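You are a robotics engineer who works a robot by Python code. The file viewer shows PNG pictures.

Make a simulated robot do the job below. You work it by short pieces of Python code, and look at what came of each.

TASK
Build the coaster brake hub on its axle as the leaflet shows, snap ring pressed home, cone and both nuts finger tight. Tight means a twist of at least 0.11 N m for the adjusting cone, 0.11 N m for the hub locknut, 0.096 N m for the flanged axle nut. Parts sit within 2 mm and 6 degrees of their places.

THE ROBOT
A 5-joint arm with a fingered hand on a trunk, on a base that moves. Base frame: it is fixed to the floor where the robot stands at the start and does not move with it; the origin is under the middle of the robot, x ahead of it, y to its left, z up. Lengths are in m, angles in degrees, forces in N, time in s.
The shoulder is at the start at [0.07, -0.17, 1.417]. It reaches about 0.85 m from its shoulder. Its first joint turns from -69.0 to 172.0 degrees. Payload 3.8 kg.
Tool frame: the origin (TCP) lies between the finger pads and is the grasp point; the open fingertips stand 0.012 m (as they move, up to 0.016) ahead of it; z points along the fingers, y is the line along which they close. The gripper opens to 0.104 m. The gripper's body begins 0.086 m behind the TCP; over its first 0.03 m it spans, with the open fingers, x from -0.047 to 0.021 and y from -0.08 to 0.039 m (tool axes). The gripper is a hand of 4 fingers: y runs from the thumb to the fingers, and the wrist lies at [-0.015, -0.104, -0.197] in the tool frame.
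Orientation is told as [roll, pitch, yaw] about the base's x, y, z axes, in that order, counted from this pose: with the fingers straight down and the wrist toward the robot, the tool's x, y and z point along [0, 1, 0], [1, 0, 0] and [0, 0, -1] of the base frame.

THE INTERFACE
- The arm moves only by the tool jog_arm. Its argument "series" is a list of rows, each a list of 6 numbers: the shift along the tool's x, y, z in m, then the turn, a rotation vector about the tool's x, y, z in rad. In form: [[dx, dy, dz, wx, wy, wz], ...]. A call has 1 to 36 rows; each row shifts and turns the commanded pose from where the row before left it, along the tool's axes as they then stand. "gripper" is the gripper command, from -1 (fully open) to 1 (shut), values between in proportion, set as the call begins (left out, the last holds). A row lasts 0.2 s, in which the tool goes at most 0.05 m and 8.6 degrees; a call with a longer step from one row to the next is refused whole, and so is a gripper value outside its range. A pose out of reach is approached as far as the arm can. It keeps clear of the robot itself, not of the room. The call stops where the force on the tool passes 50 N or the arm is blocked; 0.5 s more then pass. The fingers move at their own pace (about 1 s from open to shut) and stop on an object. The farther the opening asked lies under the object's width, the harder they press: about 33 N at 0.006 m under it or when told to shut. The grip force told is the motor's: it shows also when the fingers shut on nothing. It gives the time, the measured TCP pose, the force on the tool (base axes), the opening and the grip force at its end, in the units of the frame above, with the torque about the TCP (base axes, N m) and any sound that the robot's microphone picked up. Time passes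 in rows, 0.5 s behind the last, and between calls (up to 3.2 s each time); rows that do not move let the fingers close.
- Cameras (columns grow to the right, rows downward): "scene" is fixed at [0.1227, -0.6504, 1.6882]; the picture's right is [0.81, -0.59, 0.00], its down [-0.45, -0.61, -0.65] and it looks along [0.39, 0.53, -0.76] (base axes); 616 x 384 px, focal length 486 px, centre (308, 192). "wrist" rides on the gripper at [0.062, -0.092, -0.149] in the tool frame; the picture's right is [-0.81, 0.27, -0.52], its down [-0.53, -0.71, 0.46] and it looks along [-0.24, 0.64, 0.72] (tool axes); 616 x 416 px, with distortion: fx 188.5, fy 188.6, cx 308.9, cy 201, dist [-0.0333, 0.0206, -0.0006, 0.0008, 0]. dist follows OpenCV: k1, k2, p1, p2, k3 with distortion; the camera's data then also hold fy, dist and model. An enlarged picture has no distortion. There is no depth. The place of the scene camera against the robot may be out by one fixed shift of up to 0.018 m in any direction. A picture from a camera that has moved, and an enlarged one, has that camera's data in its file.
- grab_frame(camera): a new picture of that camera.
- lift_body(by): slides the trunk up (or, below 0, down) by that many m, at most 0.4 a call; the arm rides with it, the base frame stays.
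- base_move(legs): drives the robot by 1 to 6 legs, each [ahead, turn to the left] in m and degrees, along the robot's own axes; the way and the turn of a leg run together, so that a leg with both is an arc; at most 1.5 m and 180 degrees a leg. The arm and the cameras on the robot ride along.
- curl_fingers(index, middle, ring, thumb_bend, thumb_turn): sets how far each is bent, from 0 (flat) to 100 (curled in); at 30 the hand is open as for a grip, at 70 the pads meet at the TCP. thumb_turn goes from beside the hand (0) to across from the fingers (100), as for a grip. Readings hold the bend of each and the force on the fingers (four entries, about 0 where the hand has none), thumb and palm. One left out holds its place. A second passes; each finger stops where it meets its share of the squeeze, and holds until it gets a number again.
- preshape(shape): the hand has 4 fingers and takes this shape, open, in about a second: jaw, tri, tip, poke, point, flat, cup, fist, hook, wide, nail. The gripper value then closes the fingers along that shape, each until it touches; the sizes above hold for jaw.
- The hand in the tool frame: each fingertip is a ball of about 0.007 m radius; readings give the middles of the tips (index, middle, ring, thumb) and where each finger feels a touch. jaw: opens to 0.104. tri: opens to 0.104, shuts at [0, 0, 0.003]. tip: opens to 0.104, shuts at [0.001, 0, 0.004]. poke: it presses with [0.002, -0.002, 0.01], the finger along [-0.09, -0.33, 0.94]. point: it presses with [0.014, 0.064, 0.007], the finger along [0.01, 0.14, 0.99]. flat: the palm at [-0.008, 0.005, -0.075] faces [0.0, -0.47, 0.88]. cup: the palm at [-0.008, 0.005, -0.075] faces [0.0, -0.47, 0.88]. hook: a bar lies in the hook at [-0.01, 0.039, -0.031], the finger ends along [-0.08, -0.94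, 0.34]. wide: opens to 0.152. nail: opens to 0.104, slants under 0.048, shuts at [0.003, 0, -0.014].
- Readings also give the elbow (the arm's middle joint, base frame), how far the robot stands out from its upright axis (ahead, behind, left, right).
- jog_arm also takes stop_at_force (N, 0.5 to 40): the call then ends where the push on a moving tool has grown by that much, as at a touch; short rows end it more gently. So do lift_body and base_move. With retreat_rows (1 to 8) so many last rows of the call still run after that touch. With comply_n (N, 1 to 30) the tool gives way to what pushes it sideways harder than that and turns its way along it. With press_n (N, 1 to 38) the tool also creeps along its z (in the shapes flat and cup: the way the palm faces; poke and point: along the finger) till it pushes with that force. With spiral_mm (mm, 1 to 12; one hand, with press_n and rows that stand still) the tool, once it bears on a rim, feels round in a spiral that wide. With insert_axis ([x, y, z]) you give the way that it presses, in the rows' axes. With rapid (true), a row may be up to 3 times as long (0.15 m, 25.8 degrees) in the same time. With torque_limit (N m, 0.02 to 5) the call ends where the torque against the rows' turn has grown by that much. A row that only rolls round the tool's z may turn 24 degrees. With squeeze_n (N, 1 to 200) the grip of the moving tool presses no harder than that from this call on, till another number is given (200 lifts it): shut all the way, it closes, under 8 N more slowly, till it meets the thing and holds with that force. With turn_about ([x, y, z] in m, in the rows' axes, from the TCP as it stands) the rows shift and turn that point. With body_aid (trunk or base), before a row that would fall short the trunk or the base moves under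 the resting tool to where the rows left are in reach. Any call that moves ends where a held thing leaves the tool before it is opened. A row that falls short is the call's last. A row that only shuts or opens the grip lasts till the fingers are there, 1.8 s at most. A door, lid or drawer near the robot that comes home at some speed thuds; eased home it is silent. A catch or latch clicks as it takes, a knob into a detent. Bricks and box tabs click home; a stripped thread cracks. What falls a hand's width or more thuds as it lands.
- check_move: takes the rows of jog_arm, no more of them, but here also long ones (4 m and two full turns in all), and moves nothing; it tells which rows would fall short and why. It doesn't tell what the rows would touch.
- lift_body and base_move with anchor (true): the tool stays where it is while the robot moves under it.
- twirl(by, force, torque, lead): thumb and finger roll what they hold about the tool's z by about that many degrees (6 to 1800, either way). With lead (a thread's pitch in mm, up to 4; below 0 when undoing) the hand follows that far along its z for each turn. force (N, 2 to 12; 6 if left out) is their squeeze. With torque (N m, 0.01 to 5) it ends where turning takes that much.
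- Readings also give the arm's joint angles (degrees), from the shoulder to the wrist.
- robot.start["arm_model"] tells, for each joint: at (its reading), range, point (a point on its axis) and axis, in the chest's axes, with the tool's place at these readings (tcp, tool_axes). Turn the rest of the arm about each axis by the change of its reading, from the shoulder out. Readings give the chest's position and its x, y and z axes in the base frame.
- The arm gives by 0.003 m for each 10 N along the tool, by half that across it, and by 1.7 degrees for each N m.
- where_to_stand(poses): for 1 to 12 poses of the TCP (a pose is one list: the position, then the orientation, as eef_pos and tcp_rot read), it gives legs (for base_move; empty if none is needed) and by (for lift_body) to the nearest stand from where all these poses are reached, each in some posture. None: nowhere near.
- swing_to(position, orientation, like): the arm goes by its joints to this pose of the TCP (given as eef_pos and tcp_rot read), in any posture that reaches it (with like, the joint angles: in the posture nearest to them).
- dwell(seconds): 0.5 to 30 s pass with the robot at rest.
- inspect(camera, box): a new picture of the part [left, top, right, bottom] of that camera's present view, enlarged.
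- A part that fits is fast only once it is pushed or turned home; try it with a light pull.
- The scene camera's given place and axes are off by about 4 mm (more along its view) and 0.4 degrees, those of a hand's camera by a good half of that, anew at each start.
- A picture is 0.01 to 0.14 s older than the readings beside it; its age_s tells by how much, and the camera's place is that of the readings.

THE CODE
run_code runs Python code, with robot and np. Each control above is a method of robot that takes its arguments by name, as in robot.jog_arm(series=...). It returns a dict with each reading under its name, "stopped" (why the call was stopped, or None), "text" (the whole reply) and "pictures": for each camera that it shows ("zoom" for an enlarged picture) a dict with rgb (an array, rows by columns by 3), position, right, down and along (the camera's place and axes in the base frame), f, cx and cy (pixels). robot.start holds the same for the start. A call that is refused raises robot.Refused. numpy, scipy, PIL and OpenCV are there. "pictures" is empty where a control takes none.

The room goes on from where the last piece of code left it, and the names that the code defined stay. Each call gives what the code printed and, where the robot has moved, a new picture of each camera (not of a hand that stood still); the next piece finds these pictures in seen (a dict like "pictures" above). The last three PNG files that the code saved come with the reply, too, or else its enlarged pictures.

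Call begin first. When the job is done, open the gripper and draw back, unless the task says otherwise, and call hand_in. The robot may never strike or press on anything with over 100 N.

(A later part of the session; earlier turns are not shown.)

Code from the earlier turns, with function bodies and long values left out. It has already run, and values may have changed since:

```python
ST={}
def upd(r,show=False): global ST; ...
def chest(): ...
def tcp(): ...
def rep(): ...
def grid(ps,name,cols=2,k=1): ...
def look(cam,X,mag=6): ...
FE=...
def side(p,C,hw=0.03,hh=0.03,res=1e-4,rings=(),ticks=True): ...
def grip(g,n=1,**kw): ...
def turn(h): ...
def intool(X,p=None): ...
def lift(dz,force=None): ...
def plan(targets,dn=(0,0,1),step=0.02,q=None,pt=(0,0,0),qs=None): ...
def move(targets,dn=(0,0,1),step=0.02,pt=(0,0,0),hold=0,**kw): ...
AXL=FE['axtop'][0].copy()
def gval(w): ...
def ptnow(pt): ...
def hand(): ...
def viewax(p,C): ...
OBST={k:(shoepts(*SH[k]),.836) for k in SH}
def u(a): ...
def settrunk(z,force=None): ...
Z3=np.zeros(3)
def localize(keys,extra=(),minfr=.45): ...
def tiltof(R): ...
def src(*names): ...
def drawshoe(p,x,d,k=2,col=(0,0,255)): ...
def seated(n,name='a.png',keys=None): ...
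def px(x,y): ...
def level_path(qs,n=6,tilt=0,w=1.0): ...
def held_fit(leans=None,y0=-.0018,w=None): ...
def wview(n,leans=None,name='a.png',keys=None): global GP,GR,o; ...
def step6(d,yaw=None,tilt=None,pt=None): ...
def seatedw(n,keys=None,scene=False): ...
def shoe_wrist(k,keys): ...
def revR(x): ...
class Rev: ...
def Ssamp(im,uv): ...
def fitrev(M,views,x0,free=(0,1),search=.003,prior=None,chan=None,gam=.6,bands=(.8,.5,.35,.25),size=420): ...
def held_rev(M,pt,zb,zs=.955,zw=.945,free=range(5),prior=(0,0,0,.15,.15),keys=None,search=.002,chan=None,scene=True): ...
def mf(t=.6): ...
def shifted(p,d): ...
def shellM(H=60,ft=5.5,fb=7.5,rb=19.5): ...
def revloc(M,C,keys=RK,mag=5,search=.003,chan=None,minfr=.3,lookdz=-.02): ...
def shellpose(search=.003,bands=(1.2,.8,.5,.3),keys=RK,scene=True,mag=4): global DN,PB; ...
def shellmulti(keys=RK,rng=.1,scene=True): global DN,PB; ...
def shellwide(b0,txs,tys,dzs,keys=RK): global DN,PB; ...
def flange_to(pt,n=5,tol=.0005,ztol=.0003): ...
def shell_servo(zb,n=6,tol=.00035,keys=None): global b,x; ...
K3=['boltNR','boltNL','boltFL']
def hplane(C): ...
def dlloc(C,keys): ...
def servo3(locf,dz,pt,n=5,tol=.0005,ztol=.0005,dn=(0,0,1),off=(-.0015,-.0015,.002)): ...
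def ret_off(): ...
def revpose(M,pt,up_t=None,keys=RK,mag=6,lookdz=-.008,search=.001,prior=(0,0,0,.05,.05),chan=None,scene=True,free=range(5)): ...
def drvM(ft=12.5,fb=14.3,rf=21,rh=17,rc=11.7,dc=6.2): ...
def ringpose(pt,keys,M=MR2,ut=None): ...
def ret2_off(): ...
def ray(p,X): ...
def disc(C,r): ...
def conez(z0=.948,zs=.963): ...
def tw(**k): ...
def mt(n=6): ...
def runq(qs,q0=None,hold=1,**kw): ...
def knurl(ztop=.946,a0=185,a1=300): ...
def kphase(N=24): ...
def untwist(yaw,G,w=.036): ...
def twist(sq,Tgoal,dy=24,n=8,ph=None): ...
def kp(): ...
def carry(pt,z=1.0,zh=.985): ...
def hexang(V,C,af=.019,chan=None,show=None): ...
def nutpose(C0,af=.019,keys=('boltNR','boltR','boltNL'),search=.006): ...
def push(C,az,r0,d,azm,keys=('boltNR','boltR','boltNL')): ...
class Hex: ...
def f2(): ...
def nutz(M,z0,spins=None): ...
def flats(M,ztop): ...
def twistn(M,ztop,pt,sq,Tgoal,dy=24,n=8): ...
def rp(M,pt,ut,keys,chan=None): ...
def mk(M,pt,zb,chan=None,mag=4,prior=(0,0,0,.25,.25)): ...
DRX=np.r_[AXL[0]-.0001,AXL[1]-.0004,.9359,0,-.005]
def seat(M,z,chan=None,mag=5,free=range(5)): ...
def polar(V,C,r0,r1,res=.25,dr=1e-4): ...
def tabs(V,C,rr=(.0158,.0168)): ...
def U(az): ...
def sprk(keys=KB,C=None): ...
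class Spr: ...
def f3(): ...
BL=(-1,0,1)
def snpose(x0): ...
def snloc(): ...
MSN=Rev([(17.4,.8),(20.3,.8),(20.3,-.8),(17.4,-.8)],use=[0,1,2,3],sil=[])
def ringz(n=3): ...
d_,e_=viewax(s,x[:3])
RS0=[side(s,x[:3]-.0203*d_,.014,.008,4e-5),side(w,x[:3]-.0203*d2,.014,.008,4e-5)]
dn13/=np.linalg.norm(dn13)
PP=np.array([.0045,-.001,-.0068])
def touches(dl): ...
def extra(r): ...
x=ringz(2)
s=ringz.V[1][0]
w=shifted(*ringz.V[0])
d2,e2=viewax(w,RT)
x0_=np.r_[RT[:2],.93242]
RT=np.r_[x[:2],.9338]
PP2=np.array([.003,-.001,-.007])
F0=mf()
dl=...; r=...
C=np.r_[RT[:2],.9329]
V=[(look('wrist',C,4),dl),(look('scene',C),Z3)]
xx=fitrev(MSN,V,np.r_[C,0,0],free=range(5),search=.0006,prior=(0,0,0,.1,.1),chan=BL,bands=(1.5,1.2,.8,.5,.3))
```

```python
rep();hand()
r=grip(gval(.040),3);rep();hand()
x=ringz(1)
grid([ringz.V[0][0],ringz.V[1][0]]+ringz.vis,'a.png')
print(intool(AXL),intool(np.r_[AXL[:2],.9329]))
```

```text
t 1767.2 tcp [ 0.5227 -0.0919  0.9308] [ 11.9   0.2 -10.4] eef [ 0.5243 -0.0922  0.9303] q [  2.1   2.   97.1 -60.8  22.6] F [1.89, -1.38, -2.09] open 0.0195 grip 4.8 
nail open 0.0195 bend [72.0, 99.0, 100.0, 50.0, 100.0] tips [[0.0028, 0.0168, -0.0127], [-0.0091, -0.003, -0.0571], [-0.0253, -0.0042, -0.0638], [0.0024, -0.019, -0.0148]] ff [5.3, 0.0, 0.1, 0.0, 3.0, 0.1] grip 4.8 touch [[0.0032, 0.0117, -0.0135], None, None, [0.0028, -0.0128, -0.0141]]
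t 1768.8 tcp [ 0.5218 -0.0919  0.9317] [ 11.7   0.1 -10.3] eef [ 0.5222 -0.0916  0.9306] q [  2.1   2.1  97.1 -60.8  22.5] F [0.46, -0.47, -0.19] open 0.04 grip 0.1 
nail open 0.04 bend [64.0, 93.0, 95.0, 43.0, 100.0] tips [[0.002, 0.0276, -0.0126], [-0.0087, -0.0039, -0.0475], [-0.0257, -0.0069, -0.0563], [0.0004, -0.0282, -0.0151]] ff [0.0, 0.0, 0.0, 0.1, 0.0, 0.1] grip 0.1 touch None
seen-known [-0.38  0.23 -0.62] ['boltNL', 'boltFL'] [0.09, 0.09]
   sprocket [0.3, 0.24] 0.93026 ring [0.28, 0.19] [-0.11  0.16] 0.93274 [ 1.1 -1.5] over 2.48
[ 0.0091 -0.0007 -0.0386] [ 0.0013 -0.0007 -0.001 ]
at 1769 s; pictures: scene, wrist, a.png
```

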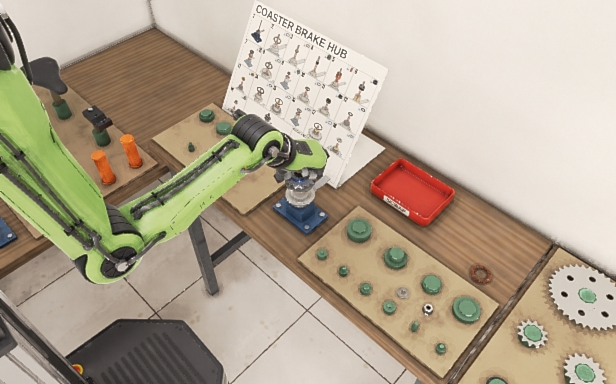

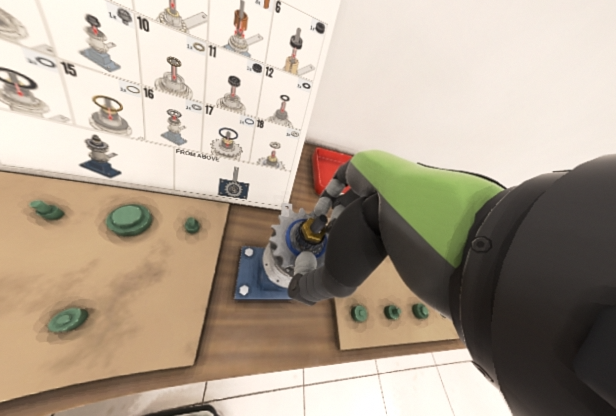

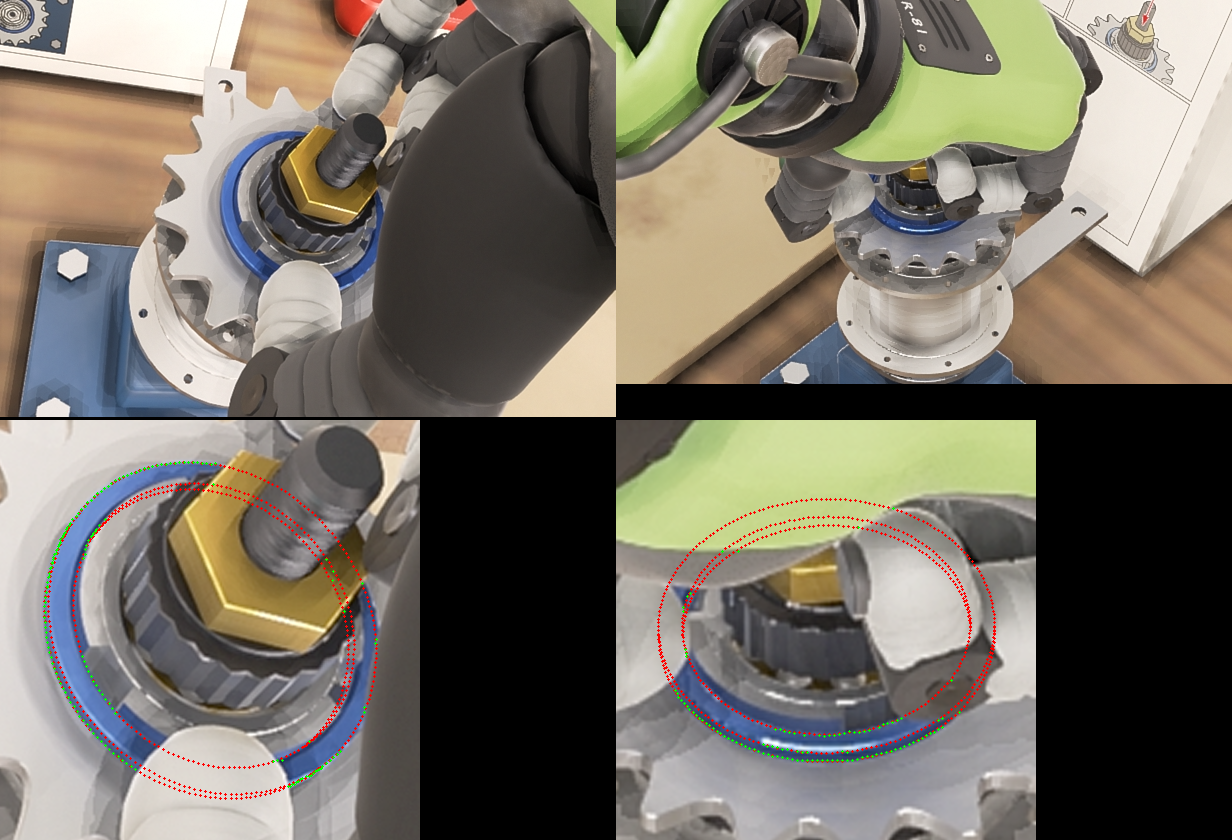

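```python
print(MSN.__dict__ if hasattr(MSN,'__dict__') else MSN)
print('PP2',globals().get('PP2'),'dn13',dn13, 'chest',chest()[0])
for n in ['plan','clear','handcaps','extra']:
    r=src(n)
```

```text
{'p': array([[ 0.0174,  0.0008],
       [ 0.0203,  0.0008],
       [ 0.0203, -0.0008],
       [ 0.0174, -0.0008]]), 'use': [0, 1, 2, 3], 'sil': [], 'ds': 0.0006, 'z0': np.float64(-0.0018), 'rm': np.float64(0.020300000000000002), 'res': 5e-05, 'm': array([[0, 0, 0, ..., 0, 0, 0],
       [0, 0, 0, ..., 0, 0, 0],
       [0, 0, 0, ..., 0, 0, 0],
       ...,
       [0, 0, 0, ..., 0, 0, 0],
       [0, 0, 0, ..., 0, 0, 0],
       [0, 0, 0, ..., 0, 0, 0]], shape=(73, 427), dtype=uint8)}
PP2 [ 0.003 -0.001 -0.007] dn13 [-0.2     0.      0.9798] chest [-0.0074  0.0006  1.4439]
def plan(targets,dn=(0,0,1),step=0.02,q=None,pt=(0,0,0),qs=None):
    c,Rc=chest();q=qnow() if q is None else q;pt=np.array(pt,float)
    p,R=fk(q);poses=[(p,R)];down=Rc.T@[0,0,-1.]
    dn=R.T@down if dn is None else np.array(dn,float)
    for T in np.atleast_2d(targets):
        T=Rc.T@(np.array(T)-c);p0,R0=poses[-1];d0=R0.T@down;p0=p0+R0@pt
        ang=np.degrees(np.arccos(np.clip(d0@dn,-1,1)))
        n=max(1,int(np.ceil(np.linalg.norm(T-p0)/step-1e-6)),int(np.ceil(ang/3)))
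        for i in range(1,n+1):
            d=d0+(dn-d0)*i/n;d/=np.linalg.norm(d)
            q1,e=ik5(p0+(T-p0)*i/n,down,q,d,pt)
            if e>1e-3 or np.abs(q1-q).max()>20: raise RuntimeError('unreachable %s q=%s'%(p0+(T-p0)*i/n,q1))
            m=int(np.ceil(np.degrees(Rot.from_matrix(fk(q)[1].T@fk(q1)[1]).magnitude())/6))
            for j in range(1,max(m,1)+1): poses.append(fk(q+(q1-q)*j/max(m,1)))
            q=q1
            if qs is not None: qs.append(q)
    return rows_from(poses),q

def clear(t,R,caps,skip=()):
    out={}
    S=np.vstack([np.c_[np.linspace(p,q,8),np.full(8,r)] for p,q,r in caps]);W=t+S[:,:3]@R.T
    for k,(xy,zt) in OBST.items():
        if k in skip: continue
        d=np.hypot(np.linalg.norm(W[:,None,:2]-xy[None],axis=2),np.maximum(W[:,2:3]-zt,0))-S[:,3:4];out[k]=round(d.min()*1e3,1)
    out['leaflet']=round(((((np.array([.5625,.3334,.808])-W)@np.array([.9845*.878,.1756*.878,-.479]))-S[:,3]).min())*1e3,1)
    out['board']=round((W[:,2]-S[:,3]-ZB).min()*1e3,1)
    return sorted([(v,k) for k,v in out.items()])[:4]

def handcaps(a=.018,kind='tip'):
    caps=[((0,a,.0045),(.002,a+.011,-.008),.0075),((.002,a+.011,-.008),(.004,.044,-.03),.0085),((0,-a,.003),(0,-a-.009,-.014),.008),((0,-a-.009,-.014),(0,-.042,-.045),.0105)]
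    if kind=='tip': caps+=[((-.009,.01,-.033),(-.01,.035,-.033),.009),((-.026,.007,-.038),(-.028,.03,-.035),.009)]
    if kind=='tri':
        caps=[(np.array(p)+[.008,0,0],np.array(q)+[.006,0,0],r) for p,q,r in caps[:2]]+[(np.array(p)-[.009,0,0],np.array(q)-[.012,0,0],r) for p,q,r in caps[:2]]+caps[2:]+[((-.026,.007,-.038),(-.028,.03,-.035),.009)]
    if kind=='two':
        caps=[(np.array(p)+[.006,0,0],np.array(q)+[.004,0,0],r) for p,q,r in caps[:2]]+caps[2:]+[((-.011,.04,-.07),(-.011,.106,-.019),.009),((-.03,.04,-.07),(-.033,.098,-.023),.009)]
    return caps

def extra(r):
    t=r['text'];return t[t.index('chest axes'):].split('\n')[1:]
at 1769 s; pictures: none, as the robot has not moved
```

```python
PP3=np.array([.0058,-.001,-.0068])
dl=localize(K3)
Cr=np.r_[DRX[:2],.9329]+dl
r=move([Cr+[0,0,.010]],dn13,pt=PP3,step=.003,hold=1,stop_at_force=2.5);print(r['stopped']);rep()
r=grip(gval(.046),3);hand();print(mf(),intool(Cr),intool(AXL+dl))
e=servo3(dlloc(np.r_[DRX[:2],.9329],K3),.010,PP3,n=2,dn=dn13,off=(-.001,-.001,.001))
hand()
r=lift(-.0115,2.0);print(r['stopped']);rep();hand();dl=localize(K3);touches(dl);print(intool(np.r_[DRX[:2],.9329]+dl))
```

```text
seen-known [-0.39  0.24 -0.56] ['boltNL', 'boltFL'] [0.09, 0.09]
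None
t 1769.7 tcp [ 0.5211 -0.0944  0.9353] [ 11.7  -0.  -10.6] eef [ 0.5225 -0.0953  0.9341] q [  1.9   2.4  98.  -61.4  22.8] F [-0.1, 0.3, 0.5] open 0.04 grip 0.1 
nail open 0.0464 bend [61.0, 93.0, 95.0, 40.0, 100.0] tips [[0.0008, 0.0307, -0.0145], [-0.0087, -0.0039, -0.0475], [-0.0257, -0.0069, -0.0563], [0.001, -0.0309, -0.0146]] ff [0.0, 0.1, 0.1, 0.0, 0.0, 0.0] grip 0.0 touch None
[0.17 0.13 0.37] [ 0.0035 -0.0012  0.0037] [ 0.0116 -0.0012 -0.0338]
seen-known [ 0.29  0.56 -0.32] ['boltNL', 'boltFL'] [0.02, 0.03]
   err [ 0.44  0.23 -0.5 ]
seen-known [-0.32  0.56 -0.27] ['boltNL', 'boltFL'] [0.08, 0.08]
   err [0.12 0.3  0.27]
nail open 0.0464 bend [61.0, 93.0, 95.0, 40.0, 100.0] tips [[0.0008, 0.0307, -0.0145], [-0.0087, -0.0039, -0.0475], [-0.0257, -0.0069, -0.0563], [0.001, -0.0309, -0.0146]] ff [0.1, 0.1, 0.1, 0.0, 0.0, 0.0] grip 0.1 touch None
None
t 1773.2 tcp [ 0.5224 -0.0952  0.9246] [ 11.7  -0.1 -10.6] eef [ 0.522  -0.0966  0.924 ] q [  2.    2.4  97.  -60.4  22.8] F [-0.4, -1.3, 0.5] open 0.0464 grip 0.1 
nail open 0.0464 bend [61.0, 93.0, 95.0, 40.0, 100.0] tips [[0.0008, 0.0307, -0.0145], [-0.0087, -0.0039, -0.0475], [-0.0257, -0.0069, -0.0563], [0.001, -0.0309, -0.0146]] ff [0.0, 0.0, 0.0, 0.0, 1.2, 0.1] grip 0.1 touch [None, None, None, [-0.0019, -0.0253, -0.0061]]
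seen-known [0.9  0.82 0.58] ['boltNL', 'boltFL'] [0.05, 0.06]
   touches (r,az,z) [None, None, None, (np.float64(25.2), -172, np.float64(0.9296))] [0.0, 0.0, 0.0, 0.0, 1.2, 0.1]
[ 0.0064 -0.0011 -0.0077]
at 1773 s; pictures: scene, wrist, 4650_zoom.png, 4651_zoom.png, 4652_zoom.png
```

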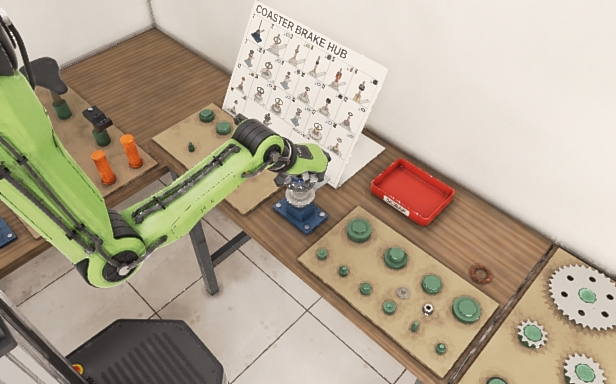

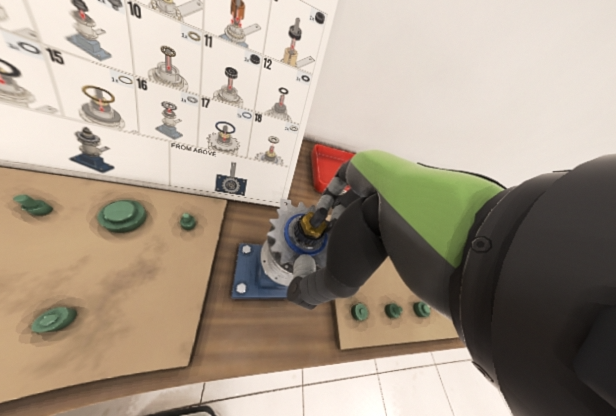

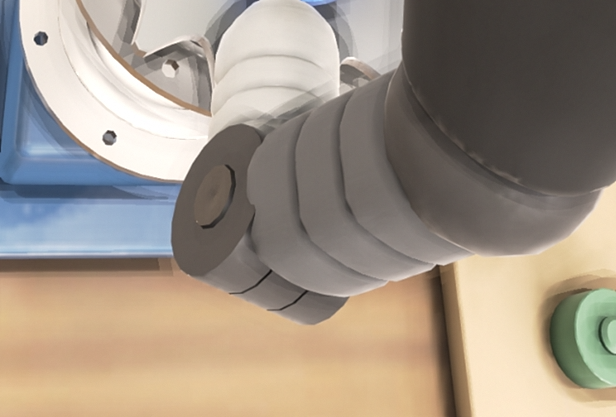

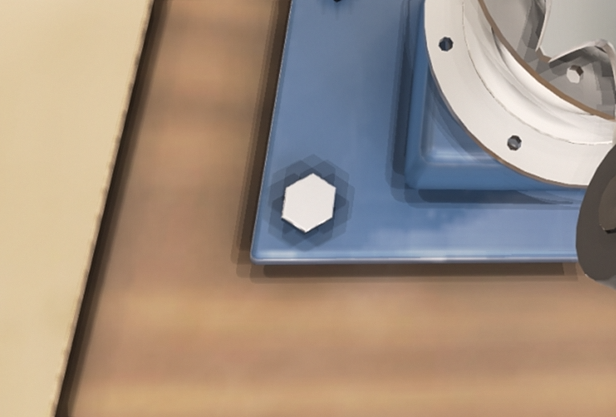

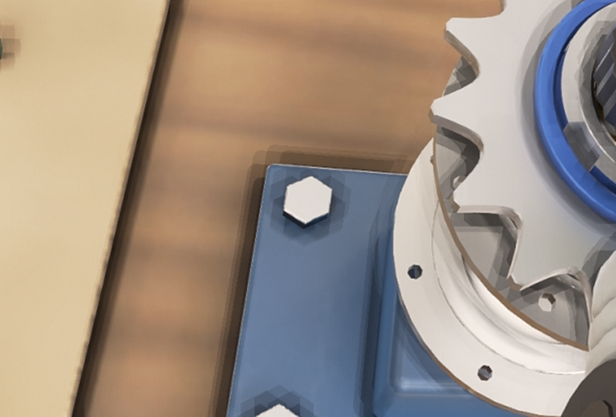

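```python
r=upd(robot.jog_arm(series=[[0]*6]*3,press_n=2));print(r['stopped']);hand();touches(dl)
r=upd(robot.jog_arm(series=[[0]*6]*4,gripper=1,squeeze_n=8,press_n=2));print(r['stopped']);rep();hand();dl=localize(K3);touches(dl);F0=mf();print(F0)
```

```text
None
nail open 0.0464 bend [61.0, 93.0, 95.0, 40.0, 100.0] tips [[0.0008, 0.0307, -0.0145], [-0.0087, -0.0039, -0.0475], [-0.0257, -0.0069, -0.0563], [0.001, -0.0309, -0.0146]] ff [0.3, 0.0, 0.0, 0.0, 2.0, 0.0] grip 0.0 touch [[-0.0041, 0.0259, -0.0083], None, None, [-0.0021, -0.0255, -0.0063]]
   touches (r,az,z) [(np.float64(28.7), -33, np.float64(0.9305)), None, None, (np.float64(26.3), -172, np.float64(0.929))] [0.3, 0.0, 0.0, 0.0, 2.0, 0.0]
None
t 1775.3 tcp [ 0.5224 -0.0961  0.9241] [ 11.6  -0.1 -10.6] eef [ 0.5219 -0.0966  0.9236] q [  2.    2.5  96.9 -60.3  22.8] F [0.44, -0.44, 1.77] open 0.0342 grip 5.7 
nail open 0.0342 bend [69.0, 96.0, 98.0, 47.0, 100.0] tips [[0.0027, 0.0239, -0.0146], [-0.0086, -0.0035, -0.0518], [-0.0248, -0.0077, -0.059], [0.0015, -0.0259, -0.0155]] ff [5.6, 0.0, 0.1, 0.0, 5.1, 0.0] grip 5.7 touch [[0.0025, 0.0203, -0.0095], None, None, [0.0034, -0.0213, -0.007]]
seen-known [ 0.96 -0.2   0.84] ['boltNL', 'boltFL'] [0.08, 0.07]
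   touches (r,az,z) [(np.float64(22.1), -22, np.float64(0.9332)), None, None, (np.float64(20.2), 178, np.float64(0.9308))] [5.6, 0.0, 0.1, 0.0, 5.1, 0.0]
[ 0.73 -0.43  2.04]
at 1776 s; pictures: scene, wrist, 4656_zoom.png, 4657_zoom.png, 4658_zoom.png
```

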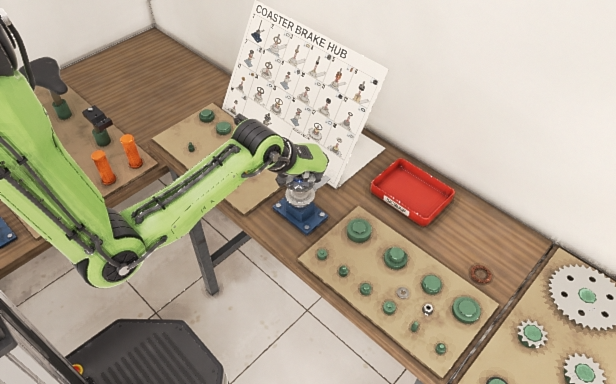

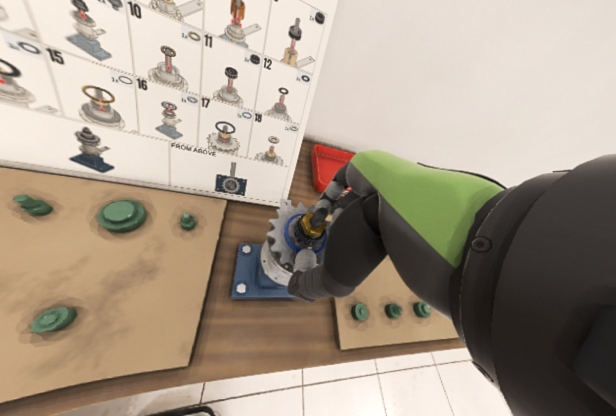

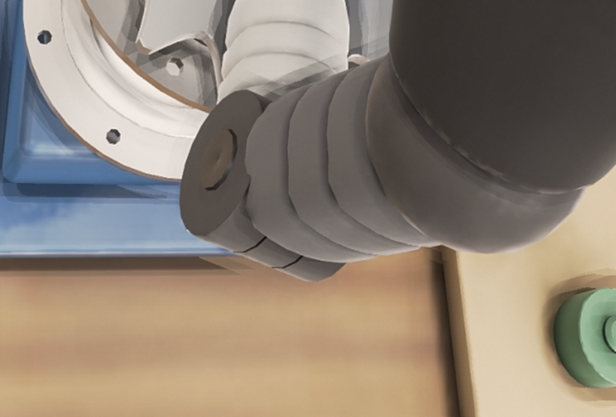

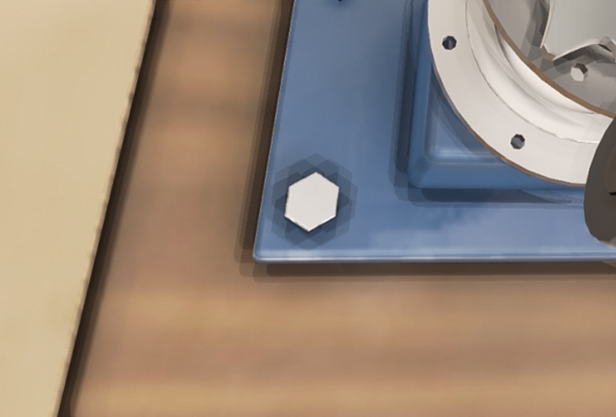

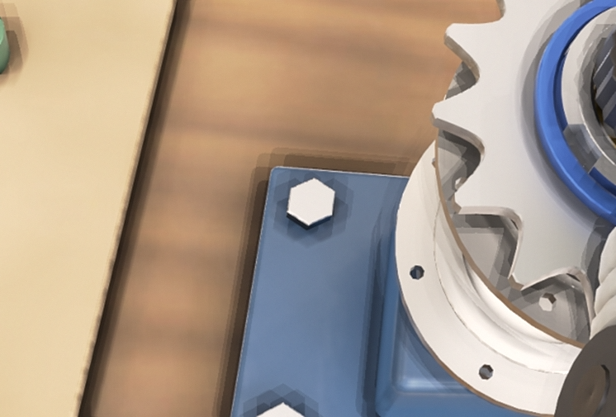

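```python
for i in range(7):
    r=lift(.0006);F=mf(.8);dl=localize(K3);print(i,r['stopped'],'F',F,'open',ST['opening'],'tcpz',round(tcp()[0][2]-dl[2],4));touches(dl)
    x=ringz(1)
    if F[2]<-2.5 or ST.get('touch') is None or x[2]>.9345: break
grid([ringz.V[0][0],ringz.V[1][0]]+ringz.vis,'a.png')
```

```text
seen-known [ 0.51 -0.02  0.52] ['boltNL', 'boltFL'] [0.03, 0.04]
0 None F [0.28 0.37 1.01] open 0.0335 tcpz 0.9239
   touches (r,az,z) [(np.float64(22.2), -22, np.float64(0.9318)), None, None, (np.float64(19.5), 178, np.float64(0.9327))] [7.3, 0.1, 0.0, 0.0, 7.2, 0.1]
seen-known [ 0.52 -0.01  0.47] ['boltNL', 'boltFL'] [0.03, 0.03]
   sprocket [0.33, 0.17] 0.93005 ring [0.33, 0.1] [-0.46 -0.04] 0.9329 [ 0.1 -1.5] over 2.85
seen-known [ 0.98 -0.15  0.68] ['boltNL', 'boltFL'] [0.06, 0.05]
1 None F [0.21 0.31 0.77] open 0.0335 tcpz 0.9239
   touches (r,az,z) [(np.float64(21.8), -22, np.float64(0.9322)), None, None, (np.float64(19.7), -180, np.float64(0.9323))] [7.3, 0.0, 0.0, 0.1, 7.3, 0.1]
seen-known [ 0.97 -0.16  0.72] ['boltNL', 'boltFL'] [0.05, 0.05]
   sprocket [0.32, 0.2] 0.92998 ring [0.34, 0.09] [-0.65  0.02] 0.93294 [-0.1 -1.5] over 2.96
seen-known [1.21 0.07 1.17] ['boltNR', 'boltNL', 'boltFL'] [1.54, 0.72, 0.82]
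2 None F [ 0.24  0.19 -1.41] open 0.0332 tcpz 0.9236
   touches (r,az,z) [(np.float64(22.1), -23, np.float64(0.9318)), None, None, (np.float64(20.8), 179, np.float64(0.9314))] [6.5, 0.0, 0.1, 0.0, 6.6, 0.0]
seen-known [1.33 0.08 0.9 ] ['boltNR', 'boltNL', 'boltFL'] [1.63, 0.79, 0.84]
   sprocket [0.36, 0.17] 0.93033 ring [0.38, 0.09] [-1.51  0.01] 0.93335 [ 0.  -0.1] over 3.02
seen-known [0.38 0.87 0.4 ] ['boltNL', 'boltFL'] [0.01, 0.02]
3 None F [ 1.16 -0.25 -2.08] open 0.0328 tcpz 0.9244
   touches (r,az,z) [(np.float64(21.4), -20, np.float64(0.9334)), None, None, (np.float64(19.3), 178, np.float64(0.9326))] [7.2, 0.0, 0.0, 0.0, 5.6, 0.0]
seen-known [0.4  0.88 0.34] ['boltNL', 'boltFL'] [0.01, 0.01]
   sprocket [0.38, 0.21] 0.93121 ring [0.34, 0.11] [-0.39 -0.24] 0.93312 [ 0.1 -1.6] over 1.91
seen-known [0.8  0.27 0.37] ['boltNL', 'boltFL'] [0.01, 0.01]
4 None F [ 0.15  0.43 -2.92] open 0.0331 tcpz 0.9256
   touches (r,az,z) [(np.float64(22.5), -19, np.float64(0.9325)), None, None, (np.float64(20.0), -180, np.float64(0.9331))] [6.5, 0.0, 0.1, 0.0, 6.4, 0.0]
seen-known [0.82 0.28 0.29] ['boltNL', 'boltFL'] [0.02, 0.02]
   sprocket [0.23, 0.18] 0.93165 ring [0.32, 0.1] [-0.19 -0.3 ] 0.93384 [ 0.6 -1.1] over 2.19
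at 1783 s; pictures: scene, wrist, a.png
```

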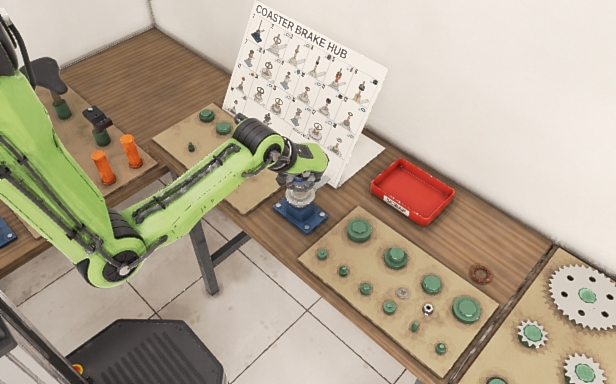

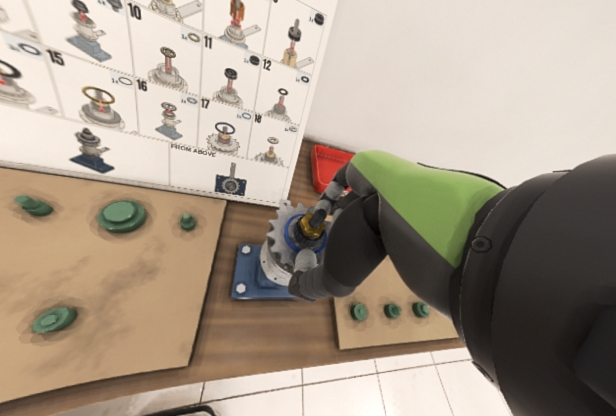

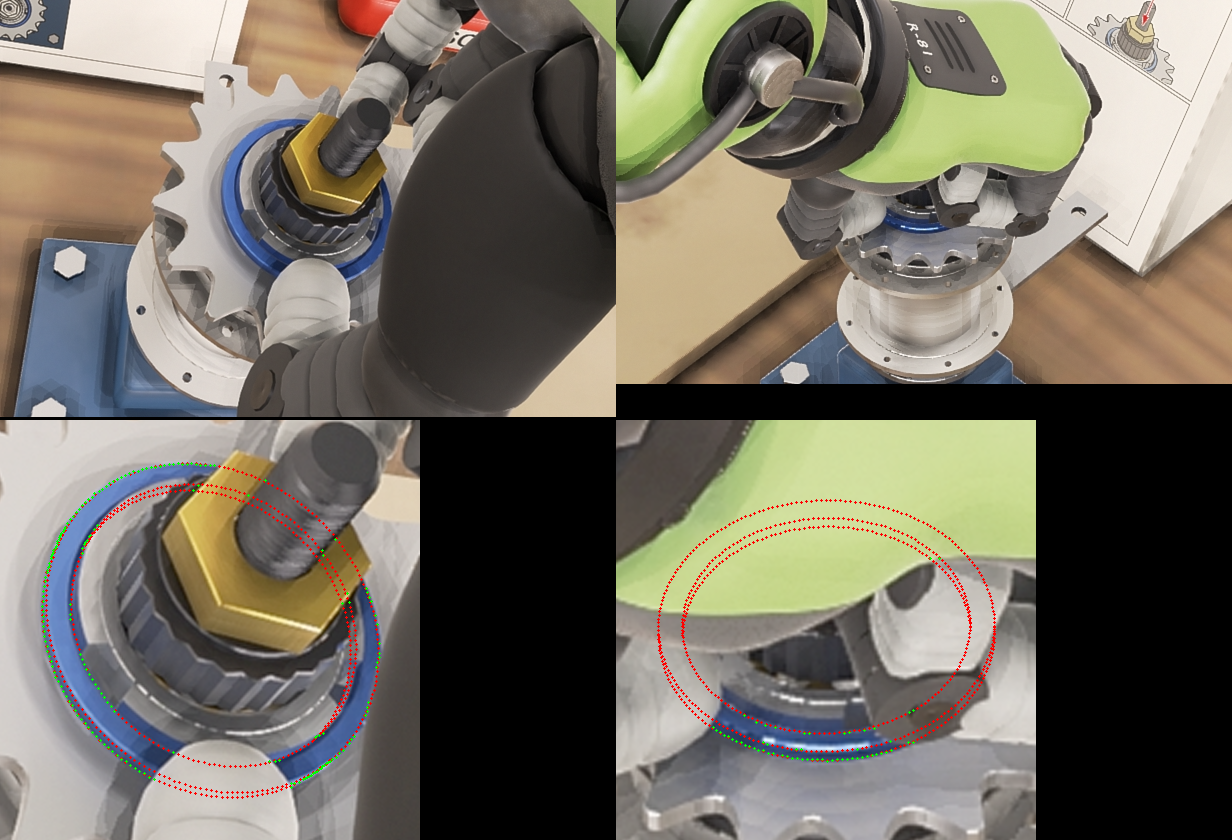

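```python
r=lift(-.002,3);print(r['stopped'],mf())
r=grip(gval(.046),4);hand();print(mf())
r=lift(.062,3);print(r['stopped']);rep()
X=ptnow(PP3);r=move([np.r_[AXL[:2],1.005]],pt=PP3,hold=1);rep()
x=ringz(3)
grid([ringz.V[0][0],ringz.V[1][0]]+ringz.vis,'a.png')
```

```text
None [ 0.97 -0.15 -0.05]
nail open 0.0454 bend [61.0, 93.0, 95.0, 39.0, 100.0] tips [[0.0015, 0.03, -0.0145], [-0.0091, -0.0033, -0.0485], [-0.0249, -0.0077, -0.0561], [0.0014, -0.0311, -0.0149]] ff [0.0, 0.0, 0.1, 0.1, 0.1, 0.1] grip 0.0 touch None
[-0.13  0.14  0.34]
None
t 1789.6 tcp [ 0.5235 -0.0943  0.9763] [ 11.6  -0.  -10.6] eef [ 0.5227 -0.096   0.9765] q [  2.    2.5  97.6 -61.1  22.8] F [0.5, 0.5, -0.1] open 0.0454 grip 0.0 
t 1790.9 tcp [ 0.523  -0.096   0.9982] [ 0.1 -0.   5.4] eef [ 0.5223 -0.0981  0.9968] q [  4.3   1.5 100.8 -68.1   2.6] F [-0.1, 0.6, -0.3] open 0.0454 grip 0.0 
seen-known [ 1.91  2.46 -0.61] ['boltNR', 'boltNL', 'boltFL'] [0.1, 0.06, 0.03]
   sprocket [0.41, 0.38] 0.93088 ring [0.4, 0.41] [-0.54 -0.15] 0.93311 [ 0.2 -1.2] over 2.23
seen-known [ 1.95  2.46 -0.74] ['boltNR', 'boltNL', 'boltFL'] [0.09, 0.07, 0.02]
   sprocket [0.41, 0.38] 0.93082 ring [0.4, 0.41] [-0.55 -0.17] 0.93316 [ 0.2 -1.3] over 2.34
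seen-known [ 1.95  2.45 -0.75] ['boltNR', 'boltNL', 'boltFL'] [0.09, 0.08, 0.01]
   sprocket [0.41, 0.4] 0.93085 ring [0.39, 0.42] [-0.53 -0.17] 0.93313 [ 0.2 -1.2] over 2.29
at 1791 s; pictures: scene, wrist, a.png
```

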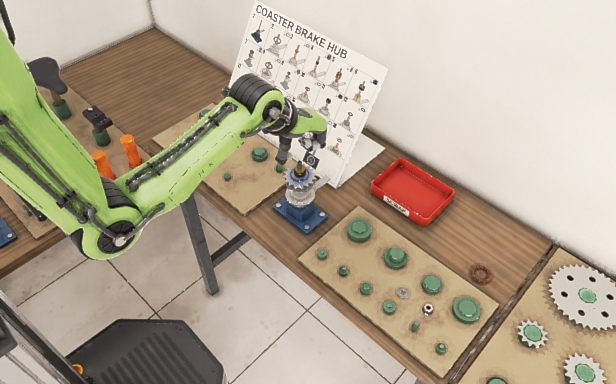

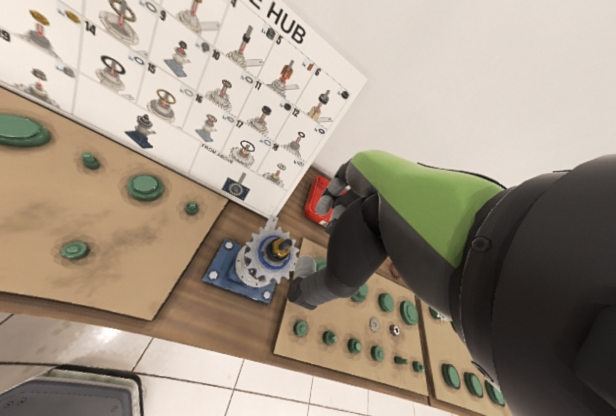

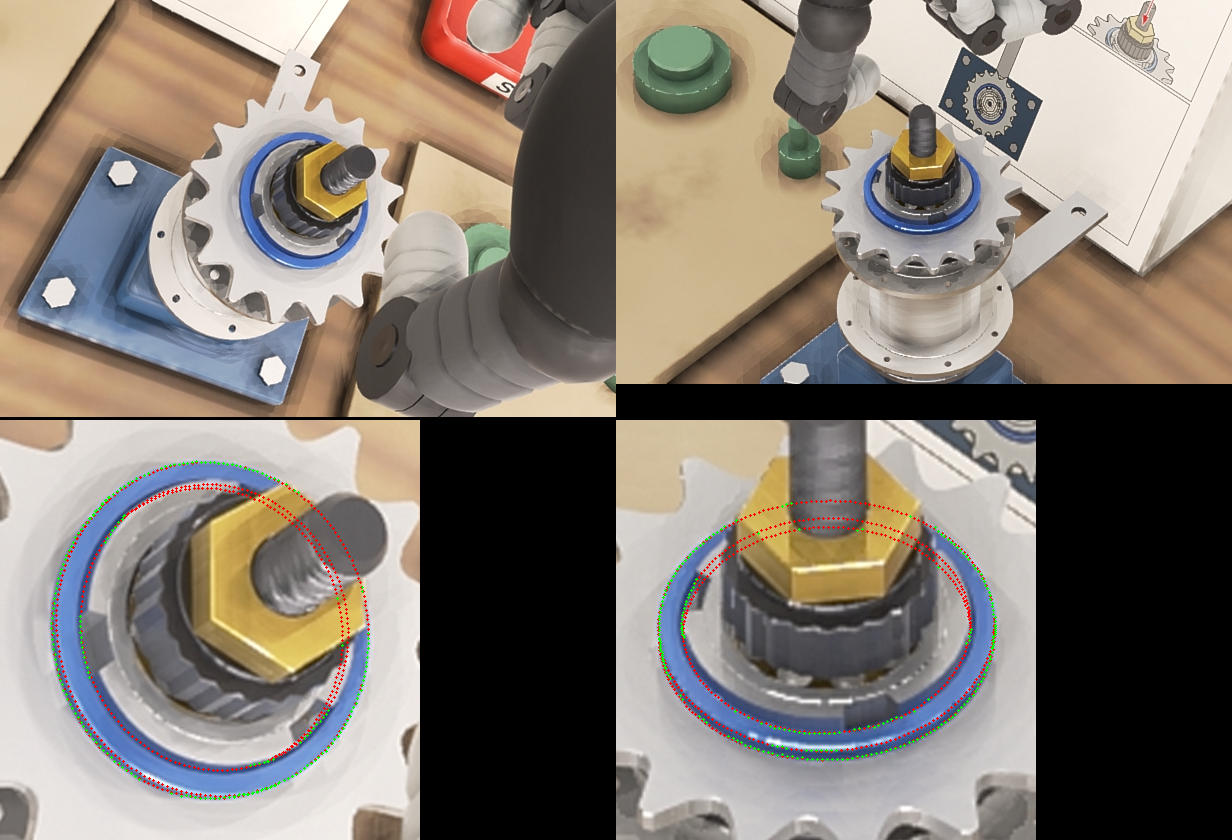

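```python
a=robot.inspect(camera='wrist',box=[255,115,345,175])['pictures']['zoom']
b=robot.inspect(camera='wrist',box=[0,50,100,118])['pictures']['zoom']
c=robot.inspect(camera='wrist',box=[100,95,200,163])['pictures']['zoom']
d=look('scene',[.57,-.41,.815],5)
grid([a,b,c,d],'a.png')
print({k:(v[0].round(4).tolist(),v[1]) for k,v in FE.items()})
print(list(OBST.keys()))
```

```text
{'swasher': ([0.5646, -0.3812, 0.8122], 0.0125), 'bwasher': ([0.4394, 0.3122, 0.8115], 0.0094), 'fnut': ([0.5771, -0.437, 0.8213], 0.0048), 'driver': ([0.5305, 0.18, 0.8538], 0.0052), 'boltL': ([0.4839, -0.0418, 0.825], 0.0054), 'boltR': ([0.5538, -0.131, 0.815], 0.0054), 'boltF': ([0.5491, -0.1224, 0.825], 0.0054), 'axtop': ([0.5214, -0.0907, 0.9713], 0.0035), 'spacer': ([0.5105, 0.2546, 0.84], 0.0205), 'clutch': ([0.4675, 0.1443, 0.8268], 0.0093), 'ret2': ([0.5423, 0.1109, 0.8289], 0.0134), 'ret1': ([0.5065, 0.318, 0.8289], 0.0134), 'spring': ([0.489, 0.1098, 0.8216], 0.0073), 'boltNL': ([0.489, -0.0504, 0.815], 0.0054), 'boltFL': ([0.5385, -0.042, 0.815], 0.0054), 'boltNR': ([0.5042, -0.1395, 0.815], 0.0054), 'flange': ([0.5214, -0.0907, 0.8565], 0.025), 'pegC': ([0.5176, -0.3912, 0.8218], np.float64(0.011437001289804006)), 'srboss': ([0.5074, -0.3331, 0.8268], np.float64(0.006162531257726189)), 'snboss': ([0.6214, -0.4036, 0.8248], np.float64(0.01637825815692013))}
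['driver', 'peg_ret2', 'ret1', 'spacer', 'peg1', 'peg2', 'peg3', 'pinD', 'pegD', 'pegC', 'fnut', 'snap', 'dust', 'pegA', 'pinA', 'pegB', 'pinB', 'sprk', 'lnut']
at 1791 s; pictures: a.png
```

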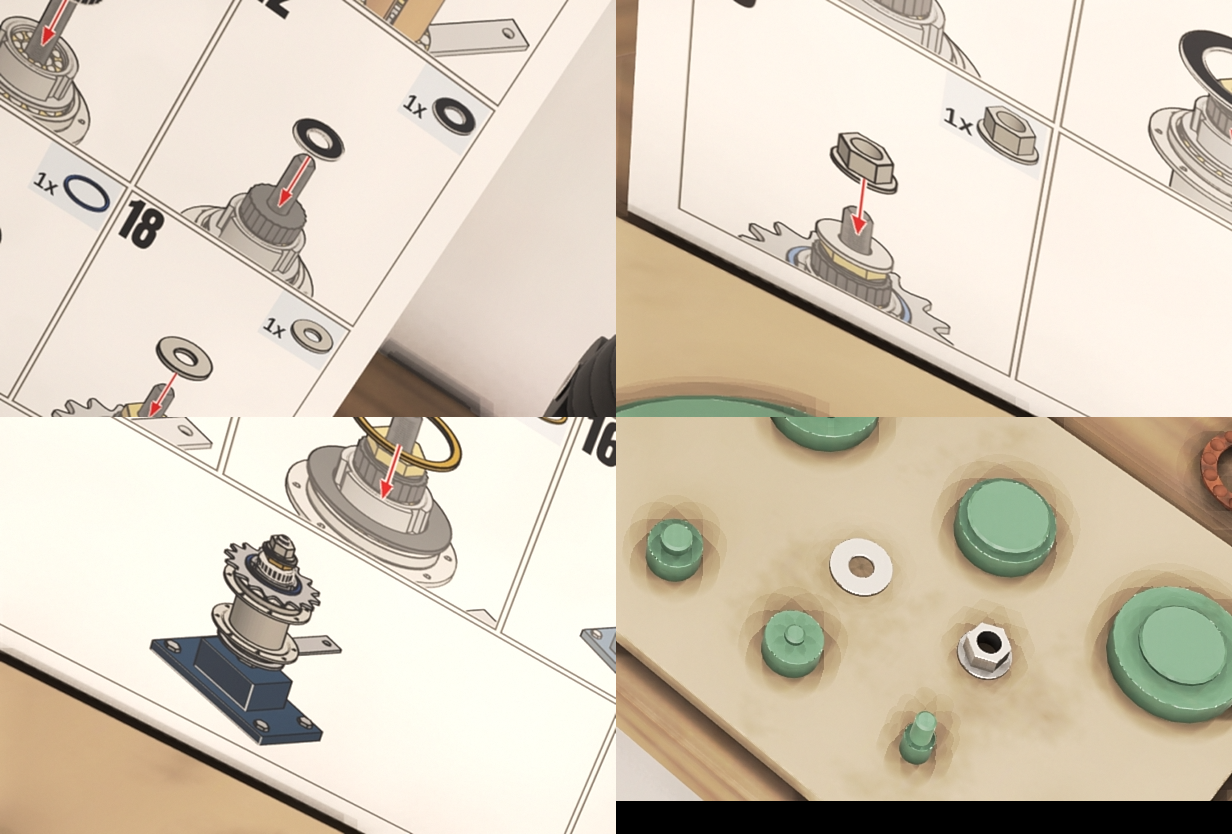

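```python
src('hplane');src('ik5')
CW=np.array([.5646,-.3812,.8122]);print(hplane(CW),ST['robot x, y, heading'])
r=upd(robot.preshape(shape='poke'));hand()
turn(hplane(CW));rep()
PK=np.array(ST['fingertips'][0])
for zt in (1.43,1.40,1.38):
    try:
        rows,q=plan([np.r_[CW[:2],.90+(chest()[0][2]-zt)]],pt=PK);print(zt,q.round(1))
    except Exception as e: print(zt,e)
```

```text
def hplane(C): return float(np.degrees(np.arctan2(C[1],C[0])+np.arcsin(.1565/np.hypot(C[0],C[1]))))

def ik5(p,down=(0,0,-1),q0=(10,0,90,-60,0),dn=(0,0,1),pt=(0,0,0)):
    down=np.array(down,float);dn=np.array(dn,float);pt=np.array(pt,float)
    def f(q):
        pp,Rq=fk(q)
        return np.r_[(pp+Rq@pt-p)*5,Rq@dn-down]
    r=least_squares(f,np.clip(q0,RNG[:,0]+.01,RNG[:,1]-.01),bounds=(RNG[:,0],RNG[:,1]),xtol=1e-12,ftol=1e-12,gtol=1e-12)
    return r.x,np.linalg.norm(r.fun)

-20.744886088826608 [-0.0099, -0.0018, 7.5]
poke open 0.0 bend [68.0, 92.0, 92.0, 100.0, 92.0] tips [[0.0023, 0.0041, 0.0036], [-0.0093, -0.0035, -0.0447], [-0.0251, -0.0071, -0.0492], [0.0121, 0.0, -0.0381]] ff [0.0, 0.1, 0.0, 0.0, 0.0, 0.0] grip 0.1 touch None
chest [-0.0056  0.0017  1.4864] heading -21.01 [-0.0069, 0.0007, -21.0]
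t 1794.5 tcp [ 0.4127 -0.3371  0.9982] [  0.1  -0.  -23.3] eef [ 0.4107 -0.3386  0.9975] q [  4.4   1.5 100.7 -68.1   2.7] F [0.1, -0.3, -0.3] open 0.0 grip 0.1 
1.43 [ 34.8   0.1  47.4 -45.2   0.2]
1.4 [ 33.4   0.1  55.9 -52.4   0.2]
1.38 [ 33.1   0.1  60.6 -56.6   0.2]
at 1795 s; pictures: scene, wrist
```

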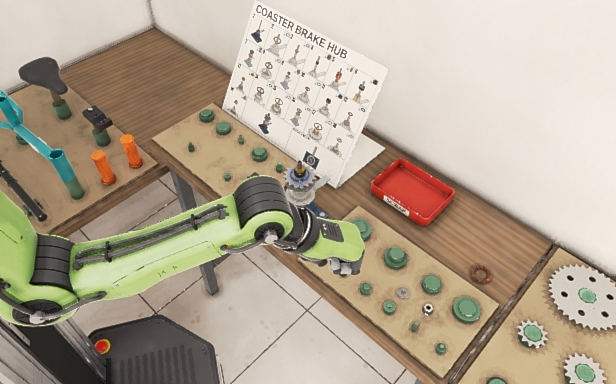

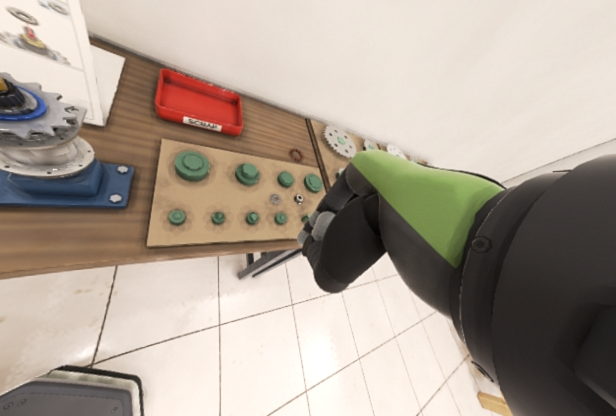

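```python
r=move([np.r_[CW[:2],.975]],pt=PK,hold=1);rep()
r=settrunk(1.38,5);print(r['stopped']);rep()
localize.last=np.zeros(3)
dl=localize(['swasher','pegC','srboss','boltNR','boltR'])
w=look('wrist',CW,3);s=look('scene',CW,4);grid([w,s],'a.png')
```

```text
t 1797.4 tcp [ 0.5616 -0.384   0.9777] [ -0.1  -0.1 -21.3] eef [ 0.561  -0.3844  0.9766] q [ 33.4   0.2  53.6 -49.9   0.2] F [0.4, 0.4, -0.2] open 0.0 grip 0.2 
None
t 1804.5 tcp [ 0.5612 -0.3843  0.8717] [ -0.1  -0.1 -21.3] eef [ 0.5615 -0.3864  0.8714] q [ 33.5   0.2  53.3 -49.7   0.2] F [0.9, 0.0, -0.2] open 0.0 grip 0.2 
seen-known [0.95 2.7  0.76] ['swasher', 'pegC', 'srboss'] [0.06, 0.09, 0.14]
at 1805 s; pictures: scene, wrist, a.png
```

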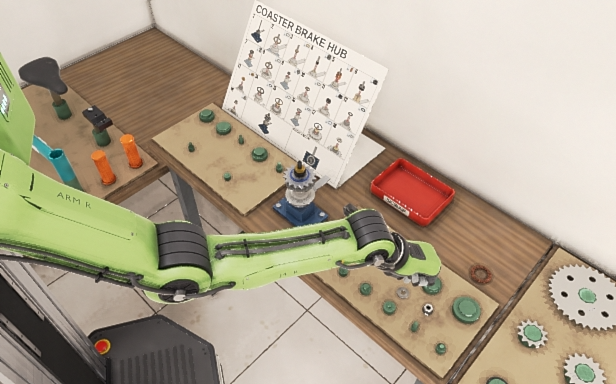

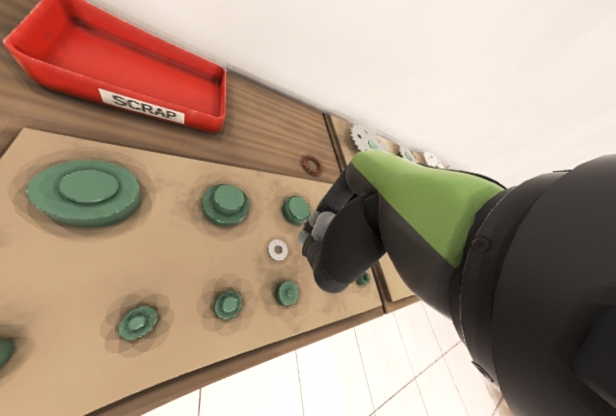

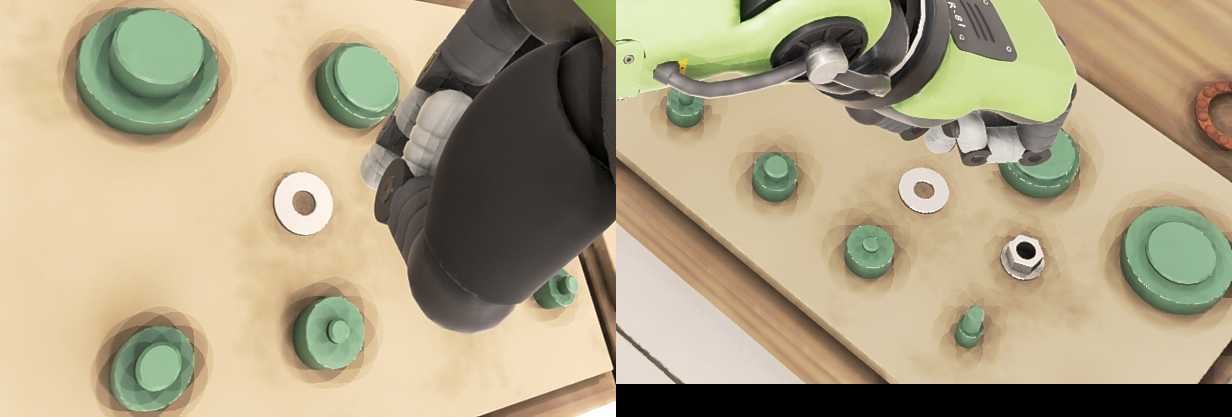

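```python
KW=['swasher','pegC','srboss']
T_=CW+[0,0,.005]
r=lift(-.025,3);print(r['stopped'])
e=servo3(dlloc(T_,KW),.022,PK,n=3,tol=.0006,ztol=.001)
r=lift(-.0225+e[2],2.0);print(r['stopped']);hand();print(mf(),ptnow(PK)-localize.last)
w=look('wrist',CW,5);s=look('scene',CW,5);grid([w,s],'a.png')
```

```text
None
seen-known [0.26 1.45 0.07] ['swasher', 'pegC', 'srboss'] [0.05, 0.09, 0.13]
   err [ 3.33  3.66 -3.54]
seen-known [0.53 1.14 0.46] ['swasher', 'pegC', 'srboss'] [0.08, 0.13, 0.14]
   err [ 0.48  0.5  -0.71]
seen-known [ 0.38  1.55 -0.18] ['swasher', 'pegC', 'srboss'] [0.04, 0.11, 0.13]
   err [ 0.2  -0.34  0.34]
None
poke open 0.0 bend [71.0, 93.0, 95.0, 100.0, 100.0] tips [[0.0026, 0.0002, 0.0029], [-0.0093, -0.0038, -0.0474], [-0.0254, -0.0067, -0.0554], [0.0059, -0.0036, -0.0409]] ff [0.2, 0.0, 0.0, 0.0, 0.0, 0.0] grip 0.1 touch None
[-0.06  0.06  0.83] [ 0.5657 -0.3809  0.8166]
at 1810 s; pictures: scene, wrist, a.png
```

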